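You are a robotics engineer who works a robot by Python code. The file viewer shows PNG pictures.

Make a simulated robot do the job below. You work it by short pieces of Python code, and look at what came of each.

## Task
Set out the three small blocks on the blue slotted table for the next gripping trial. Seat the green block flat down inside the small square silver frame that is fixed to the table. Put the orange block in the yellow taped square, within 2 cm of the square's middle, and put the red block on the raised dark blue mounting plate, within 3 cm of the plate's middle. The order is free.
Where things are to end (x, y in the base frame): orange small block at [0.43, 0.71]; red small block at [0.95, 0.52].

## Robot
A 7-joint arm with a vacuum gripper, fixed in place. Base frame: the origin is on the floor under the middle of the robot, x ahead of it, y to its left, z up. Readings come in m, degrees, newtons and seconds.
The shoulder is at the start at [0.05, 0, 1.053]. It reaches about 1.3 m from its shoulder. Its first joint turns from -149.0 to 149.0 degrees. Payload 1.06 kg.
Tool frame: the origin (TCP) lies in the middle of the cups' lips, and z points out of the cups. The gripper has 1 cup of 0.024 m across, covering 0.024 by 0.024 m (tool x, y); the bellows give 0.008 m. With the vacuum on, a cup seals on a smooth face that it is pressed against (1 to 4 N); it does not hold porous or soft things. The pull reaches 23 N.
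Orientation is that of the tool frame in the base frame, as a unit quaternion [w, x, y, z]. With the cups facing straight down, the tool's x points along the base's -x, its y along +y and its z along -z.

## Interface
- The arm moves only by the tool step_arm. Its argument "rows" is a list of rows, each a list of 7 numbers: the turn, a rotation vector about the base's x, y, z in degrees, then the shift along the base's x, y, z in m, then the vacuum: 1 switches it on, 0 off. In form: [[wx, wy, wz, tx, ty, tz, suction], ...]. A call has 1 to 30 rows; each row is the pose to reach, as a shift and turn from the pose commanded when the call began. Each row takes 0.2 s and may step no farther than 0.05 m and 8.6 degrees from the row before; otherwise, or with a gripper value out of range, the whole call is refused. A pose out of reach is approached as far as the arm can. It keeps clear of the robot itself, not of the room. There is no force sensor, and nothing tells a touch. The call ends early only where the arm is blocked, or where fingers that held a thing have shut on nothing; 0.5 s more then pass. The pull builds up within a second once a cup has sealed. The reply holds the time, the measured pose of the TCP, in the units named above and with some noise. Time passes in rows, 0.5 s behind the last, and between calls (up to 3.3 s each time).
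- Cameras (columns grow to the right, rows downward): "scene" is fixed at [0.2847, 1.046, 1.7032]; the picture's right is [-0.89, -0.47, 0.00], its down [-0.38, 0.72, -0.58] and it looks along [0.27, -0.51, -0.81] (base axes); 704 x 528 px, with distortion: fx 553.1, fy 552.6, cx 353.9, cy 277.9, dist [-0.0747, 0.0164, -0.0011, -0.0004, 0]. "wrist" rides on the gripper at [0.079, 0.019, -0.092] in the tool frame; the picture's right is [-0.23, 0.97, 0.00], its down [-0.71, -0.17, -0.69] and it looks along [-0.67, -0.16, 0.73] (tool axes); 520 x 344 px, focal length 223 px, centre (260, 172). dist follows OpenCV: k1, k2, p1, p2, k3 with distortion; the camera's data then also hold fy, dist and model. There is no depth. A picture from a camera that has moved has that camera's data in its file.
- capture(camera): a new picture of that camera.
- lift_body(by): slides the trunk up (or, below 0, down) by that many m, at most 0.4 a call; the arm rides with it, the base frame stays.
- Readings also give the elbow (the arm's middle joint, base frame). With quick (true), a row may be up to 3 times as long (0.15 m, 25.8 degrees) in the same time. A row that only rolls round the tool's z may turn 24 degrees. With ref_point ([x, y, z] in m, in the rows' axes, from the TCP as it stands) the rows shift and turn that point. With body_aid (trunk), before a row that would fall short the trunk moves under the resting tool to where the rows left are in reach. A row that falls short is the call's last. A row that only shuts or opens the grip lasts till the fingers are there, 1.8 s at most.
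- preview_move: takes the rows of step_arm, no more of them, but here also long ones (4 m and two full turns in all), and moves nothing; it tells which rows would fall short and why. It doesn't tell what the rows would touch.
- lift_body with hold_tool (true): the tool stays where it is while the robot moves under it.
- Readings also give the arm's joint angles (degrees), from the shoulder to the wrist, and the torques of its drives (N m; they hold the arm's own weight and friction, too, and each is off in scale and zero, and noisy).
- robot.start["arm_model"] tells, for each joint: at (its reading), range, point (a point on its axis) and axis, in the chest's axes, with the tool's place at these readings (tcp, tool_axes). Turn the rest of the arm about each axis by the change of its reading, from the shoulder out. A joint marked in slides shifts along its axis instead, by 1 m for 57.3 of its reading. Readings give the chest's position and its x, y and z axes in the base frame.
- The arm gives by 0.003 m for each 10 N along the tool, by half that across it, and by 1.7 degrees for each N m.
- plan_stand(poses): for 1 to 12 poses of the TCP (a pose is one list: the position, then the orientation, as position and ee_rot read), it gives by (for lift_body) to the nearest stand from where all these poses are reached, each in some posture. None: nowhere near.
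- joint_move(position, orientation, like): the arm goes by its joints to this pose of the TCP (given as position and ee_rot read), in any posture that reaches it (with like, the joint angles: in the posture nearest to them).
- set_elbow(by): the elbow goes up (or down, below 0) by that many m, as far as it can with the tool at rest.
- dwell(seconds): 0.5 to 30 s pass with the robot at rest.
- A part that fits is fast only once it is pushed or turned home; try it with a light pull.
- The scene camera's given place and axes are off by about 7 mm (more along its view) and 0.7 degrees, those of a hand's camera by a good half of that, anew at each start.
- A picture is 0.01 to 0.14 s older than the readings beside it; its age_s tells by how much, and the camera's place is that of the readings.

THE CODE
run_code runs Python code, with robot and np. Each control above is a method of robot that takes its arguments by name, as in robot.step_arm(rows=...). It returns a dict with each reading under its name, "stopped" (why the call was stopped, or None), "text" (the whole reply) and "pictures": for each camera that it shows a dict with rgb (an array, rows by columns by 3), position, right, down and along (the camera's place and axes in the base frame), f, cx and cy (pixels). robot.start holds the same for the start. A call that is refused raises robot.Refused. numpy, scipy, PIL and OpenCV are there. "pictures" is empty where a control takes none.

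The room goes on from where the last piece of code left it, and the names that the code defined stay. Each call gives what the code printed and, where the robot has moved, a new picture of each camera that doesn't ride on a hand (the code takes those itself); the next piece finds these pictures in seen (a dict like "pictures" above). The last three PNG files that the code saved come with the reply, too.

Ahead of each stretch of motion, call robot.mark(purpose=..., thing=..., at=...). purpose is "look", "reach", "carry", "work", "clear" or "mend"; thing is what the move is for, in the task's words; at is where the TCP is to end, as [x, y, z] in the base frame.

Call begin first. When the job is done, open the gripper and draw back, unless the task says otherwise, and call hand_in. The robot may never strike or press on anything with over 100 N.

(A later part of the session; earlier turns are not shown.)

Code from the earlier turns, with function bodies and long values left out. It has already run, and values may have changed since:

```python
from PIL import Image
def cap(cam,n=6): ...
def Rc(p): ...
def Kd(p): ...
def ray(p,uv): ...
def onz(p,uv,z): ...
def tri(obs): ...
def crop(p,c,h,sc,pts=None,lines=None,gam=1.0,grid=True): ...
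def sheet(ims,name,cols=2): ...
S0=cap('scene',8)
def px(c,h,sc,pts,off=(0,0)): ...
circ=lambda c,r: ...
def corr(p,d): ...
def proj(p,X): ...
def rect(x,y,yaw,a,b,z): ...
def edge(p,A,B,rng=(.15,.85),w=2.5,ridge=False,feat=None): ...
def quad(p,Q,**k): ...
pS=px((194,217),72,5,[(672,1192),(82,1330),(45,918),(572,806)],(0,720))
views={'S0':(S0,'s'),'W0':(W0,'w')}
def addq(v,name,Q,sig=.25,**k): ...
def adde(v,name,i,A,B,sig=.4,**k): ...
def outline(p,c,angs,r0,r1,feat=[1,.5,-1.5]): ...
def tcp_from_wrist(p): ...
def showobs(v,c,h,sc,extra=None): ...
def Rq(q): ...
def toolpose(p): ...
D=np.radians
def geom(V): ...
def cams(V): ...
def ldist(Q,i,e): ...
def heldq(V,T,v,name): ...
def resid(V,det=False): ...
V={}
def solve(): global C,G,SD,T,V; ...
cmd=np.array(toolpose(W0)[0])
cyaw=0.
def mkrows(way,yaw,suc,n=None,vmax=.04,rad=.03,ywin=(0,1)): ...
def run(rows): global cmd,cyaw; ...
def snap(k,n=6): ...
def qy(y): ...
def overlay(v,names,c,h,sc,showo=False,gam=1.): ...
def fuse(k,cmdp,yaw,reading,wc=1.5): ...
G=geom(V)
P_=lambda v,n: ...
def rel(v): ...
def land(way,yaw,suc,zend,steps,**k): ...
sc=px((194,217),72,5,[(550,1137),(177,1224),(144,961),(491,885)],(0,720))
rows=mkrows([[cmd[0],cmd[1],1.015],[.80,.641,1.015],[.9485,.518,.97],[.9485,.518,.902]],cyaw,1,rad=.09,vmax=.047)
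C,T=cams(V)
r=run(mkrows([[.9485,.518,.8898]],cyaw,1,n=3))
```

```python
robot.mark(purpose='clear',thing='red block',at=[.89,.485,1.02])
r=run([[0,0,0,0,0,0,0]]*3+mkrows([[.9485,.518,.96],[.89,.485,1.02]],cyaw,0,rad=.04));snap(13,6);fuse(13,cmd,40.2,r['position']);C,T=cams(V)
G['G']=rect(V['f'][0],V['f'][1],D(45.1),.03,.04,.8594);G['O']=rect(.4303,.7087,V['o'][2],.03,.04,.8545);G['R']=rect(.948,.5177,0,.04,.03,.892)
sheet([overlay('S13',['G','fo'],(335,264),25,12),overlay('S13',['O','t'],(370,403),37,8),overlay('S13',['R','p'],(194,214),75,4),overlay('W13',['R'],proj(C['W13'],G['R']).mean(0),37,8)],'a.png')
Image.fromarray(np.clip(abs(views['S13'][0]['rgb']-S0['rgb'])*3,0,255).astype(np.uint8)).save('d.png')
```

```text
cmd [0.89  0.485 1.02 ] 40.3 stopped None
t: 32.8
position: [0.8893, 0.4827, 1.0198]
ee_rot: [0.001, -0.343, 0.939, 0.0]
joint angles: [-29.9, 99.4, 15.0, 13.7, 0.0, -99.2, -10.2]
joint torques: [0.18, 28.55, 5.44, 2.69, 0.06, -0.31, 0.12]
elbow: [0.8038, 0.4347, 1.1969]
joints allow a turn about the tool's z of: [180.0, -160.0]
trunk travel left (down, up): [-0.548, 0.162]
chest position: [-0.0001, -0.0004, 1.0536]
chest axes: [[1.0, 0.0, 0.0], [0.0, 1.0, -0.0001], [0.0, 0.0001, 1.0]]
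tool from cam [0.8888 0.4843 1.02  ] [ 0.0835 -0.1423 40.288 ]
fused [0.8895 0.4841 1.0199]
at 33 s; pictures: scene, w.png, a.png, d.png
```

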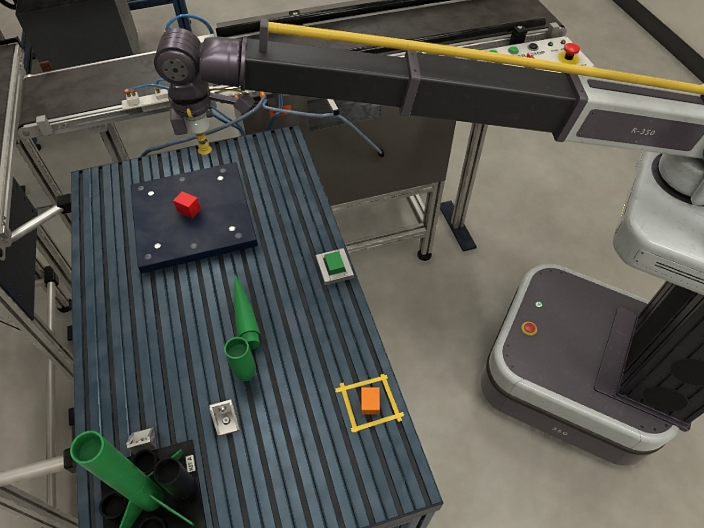

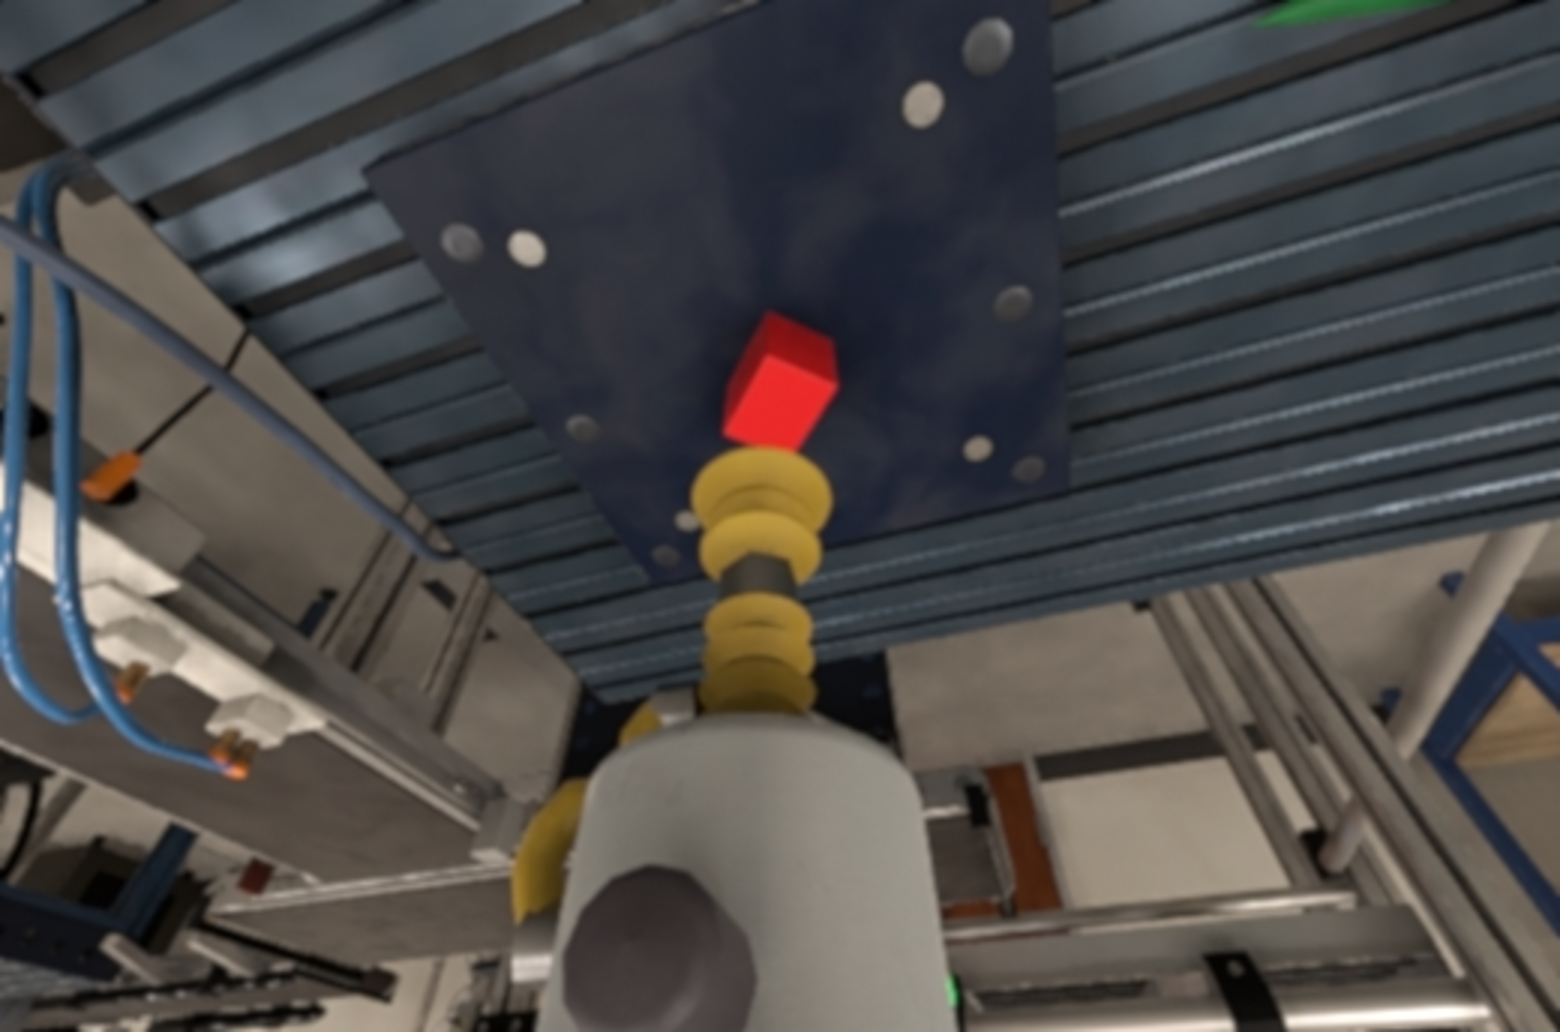

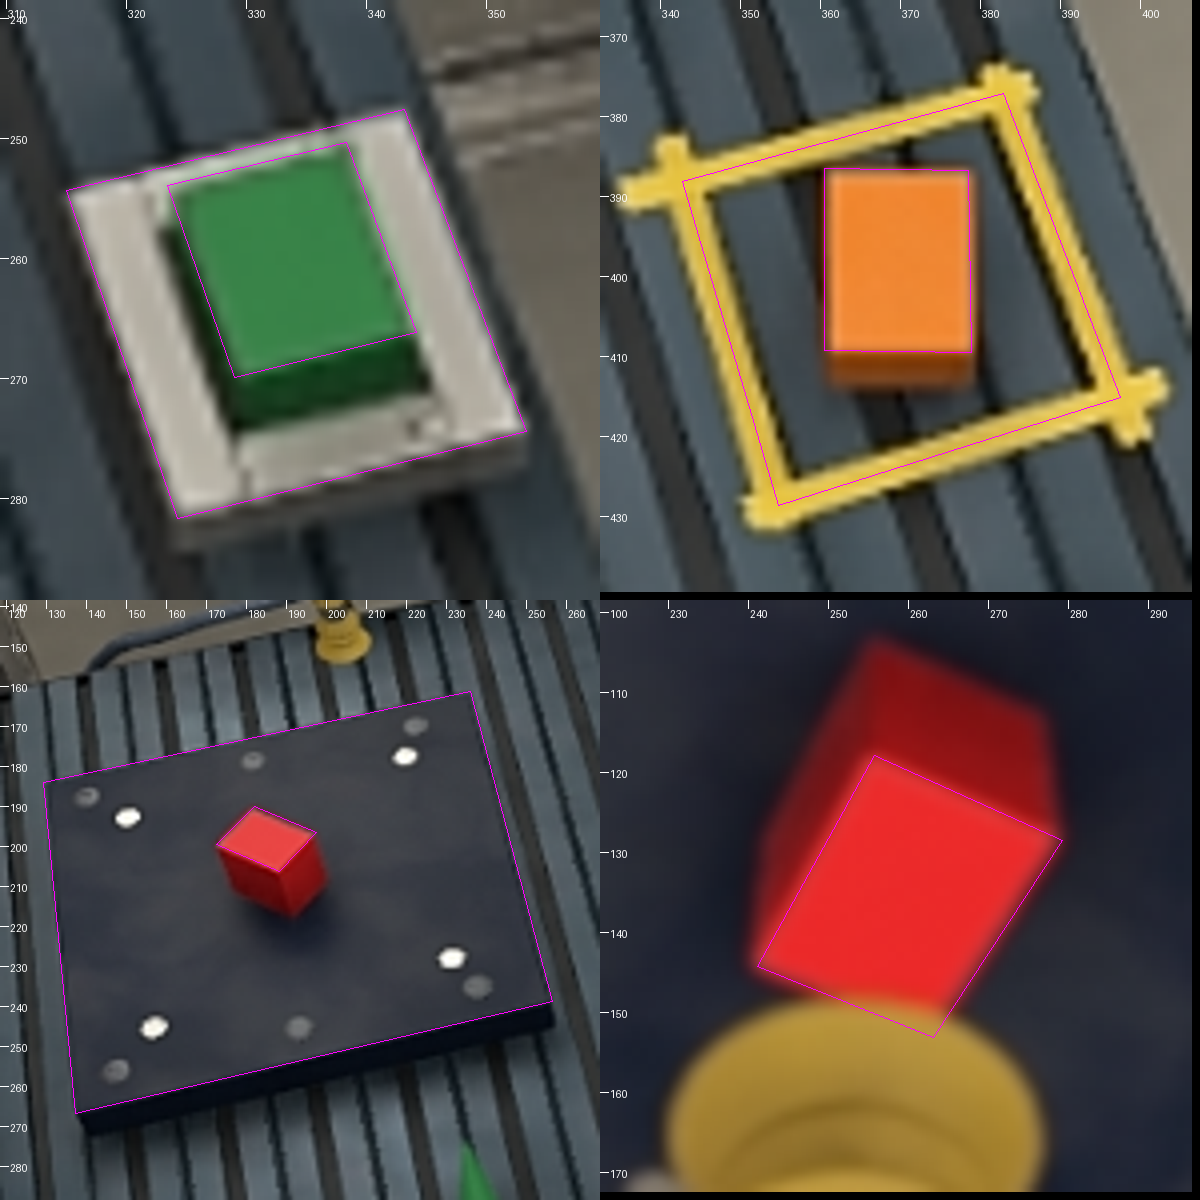

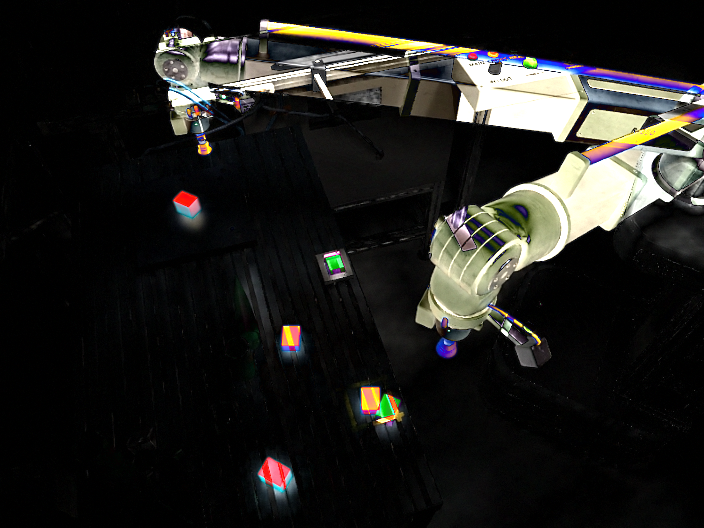

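Request:
hand_in()

```text
Handed in.
```

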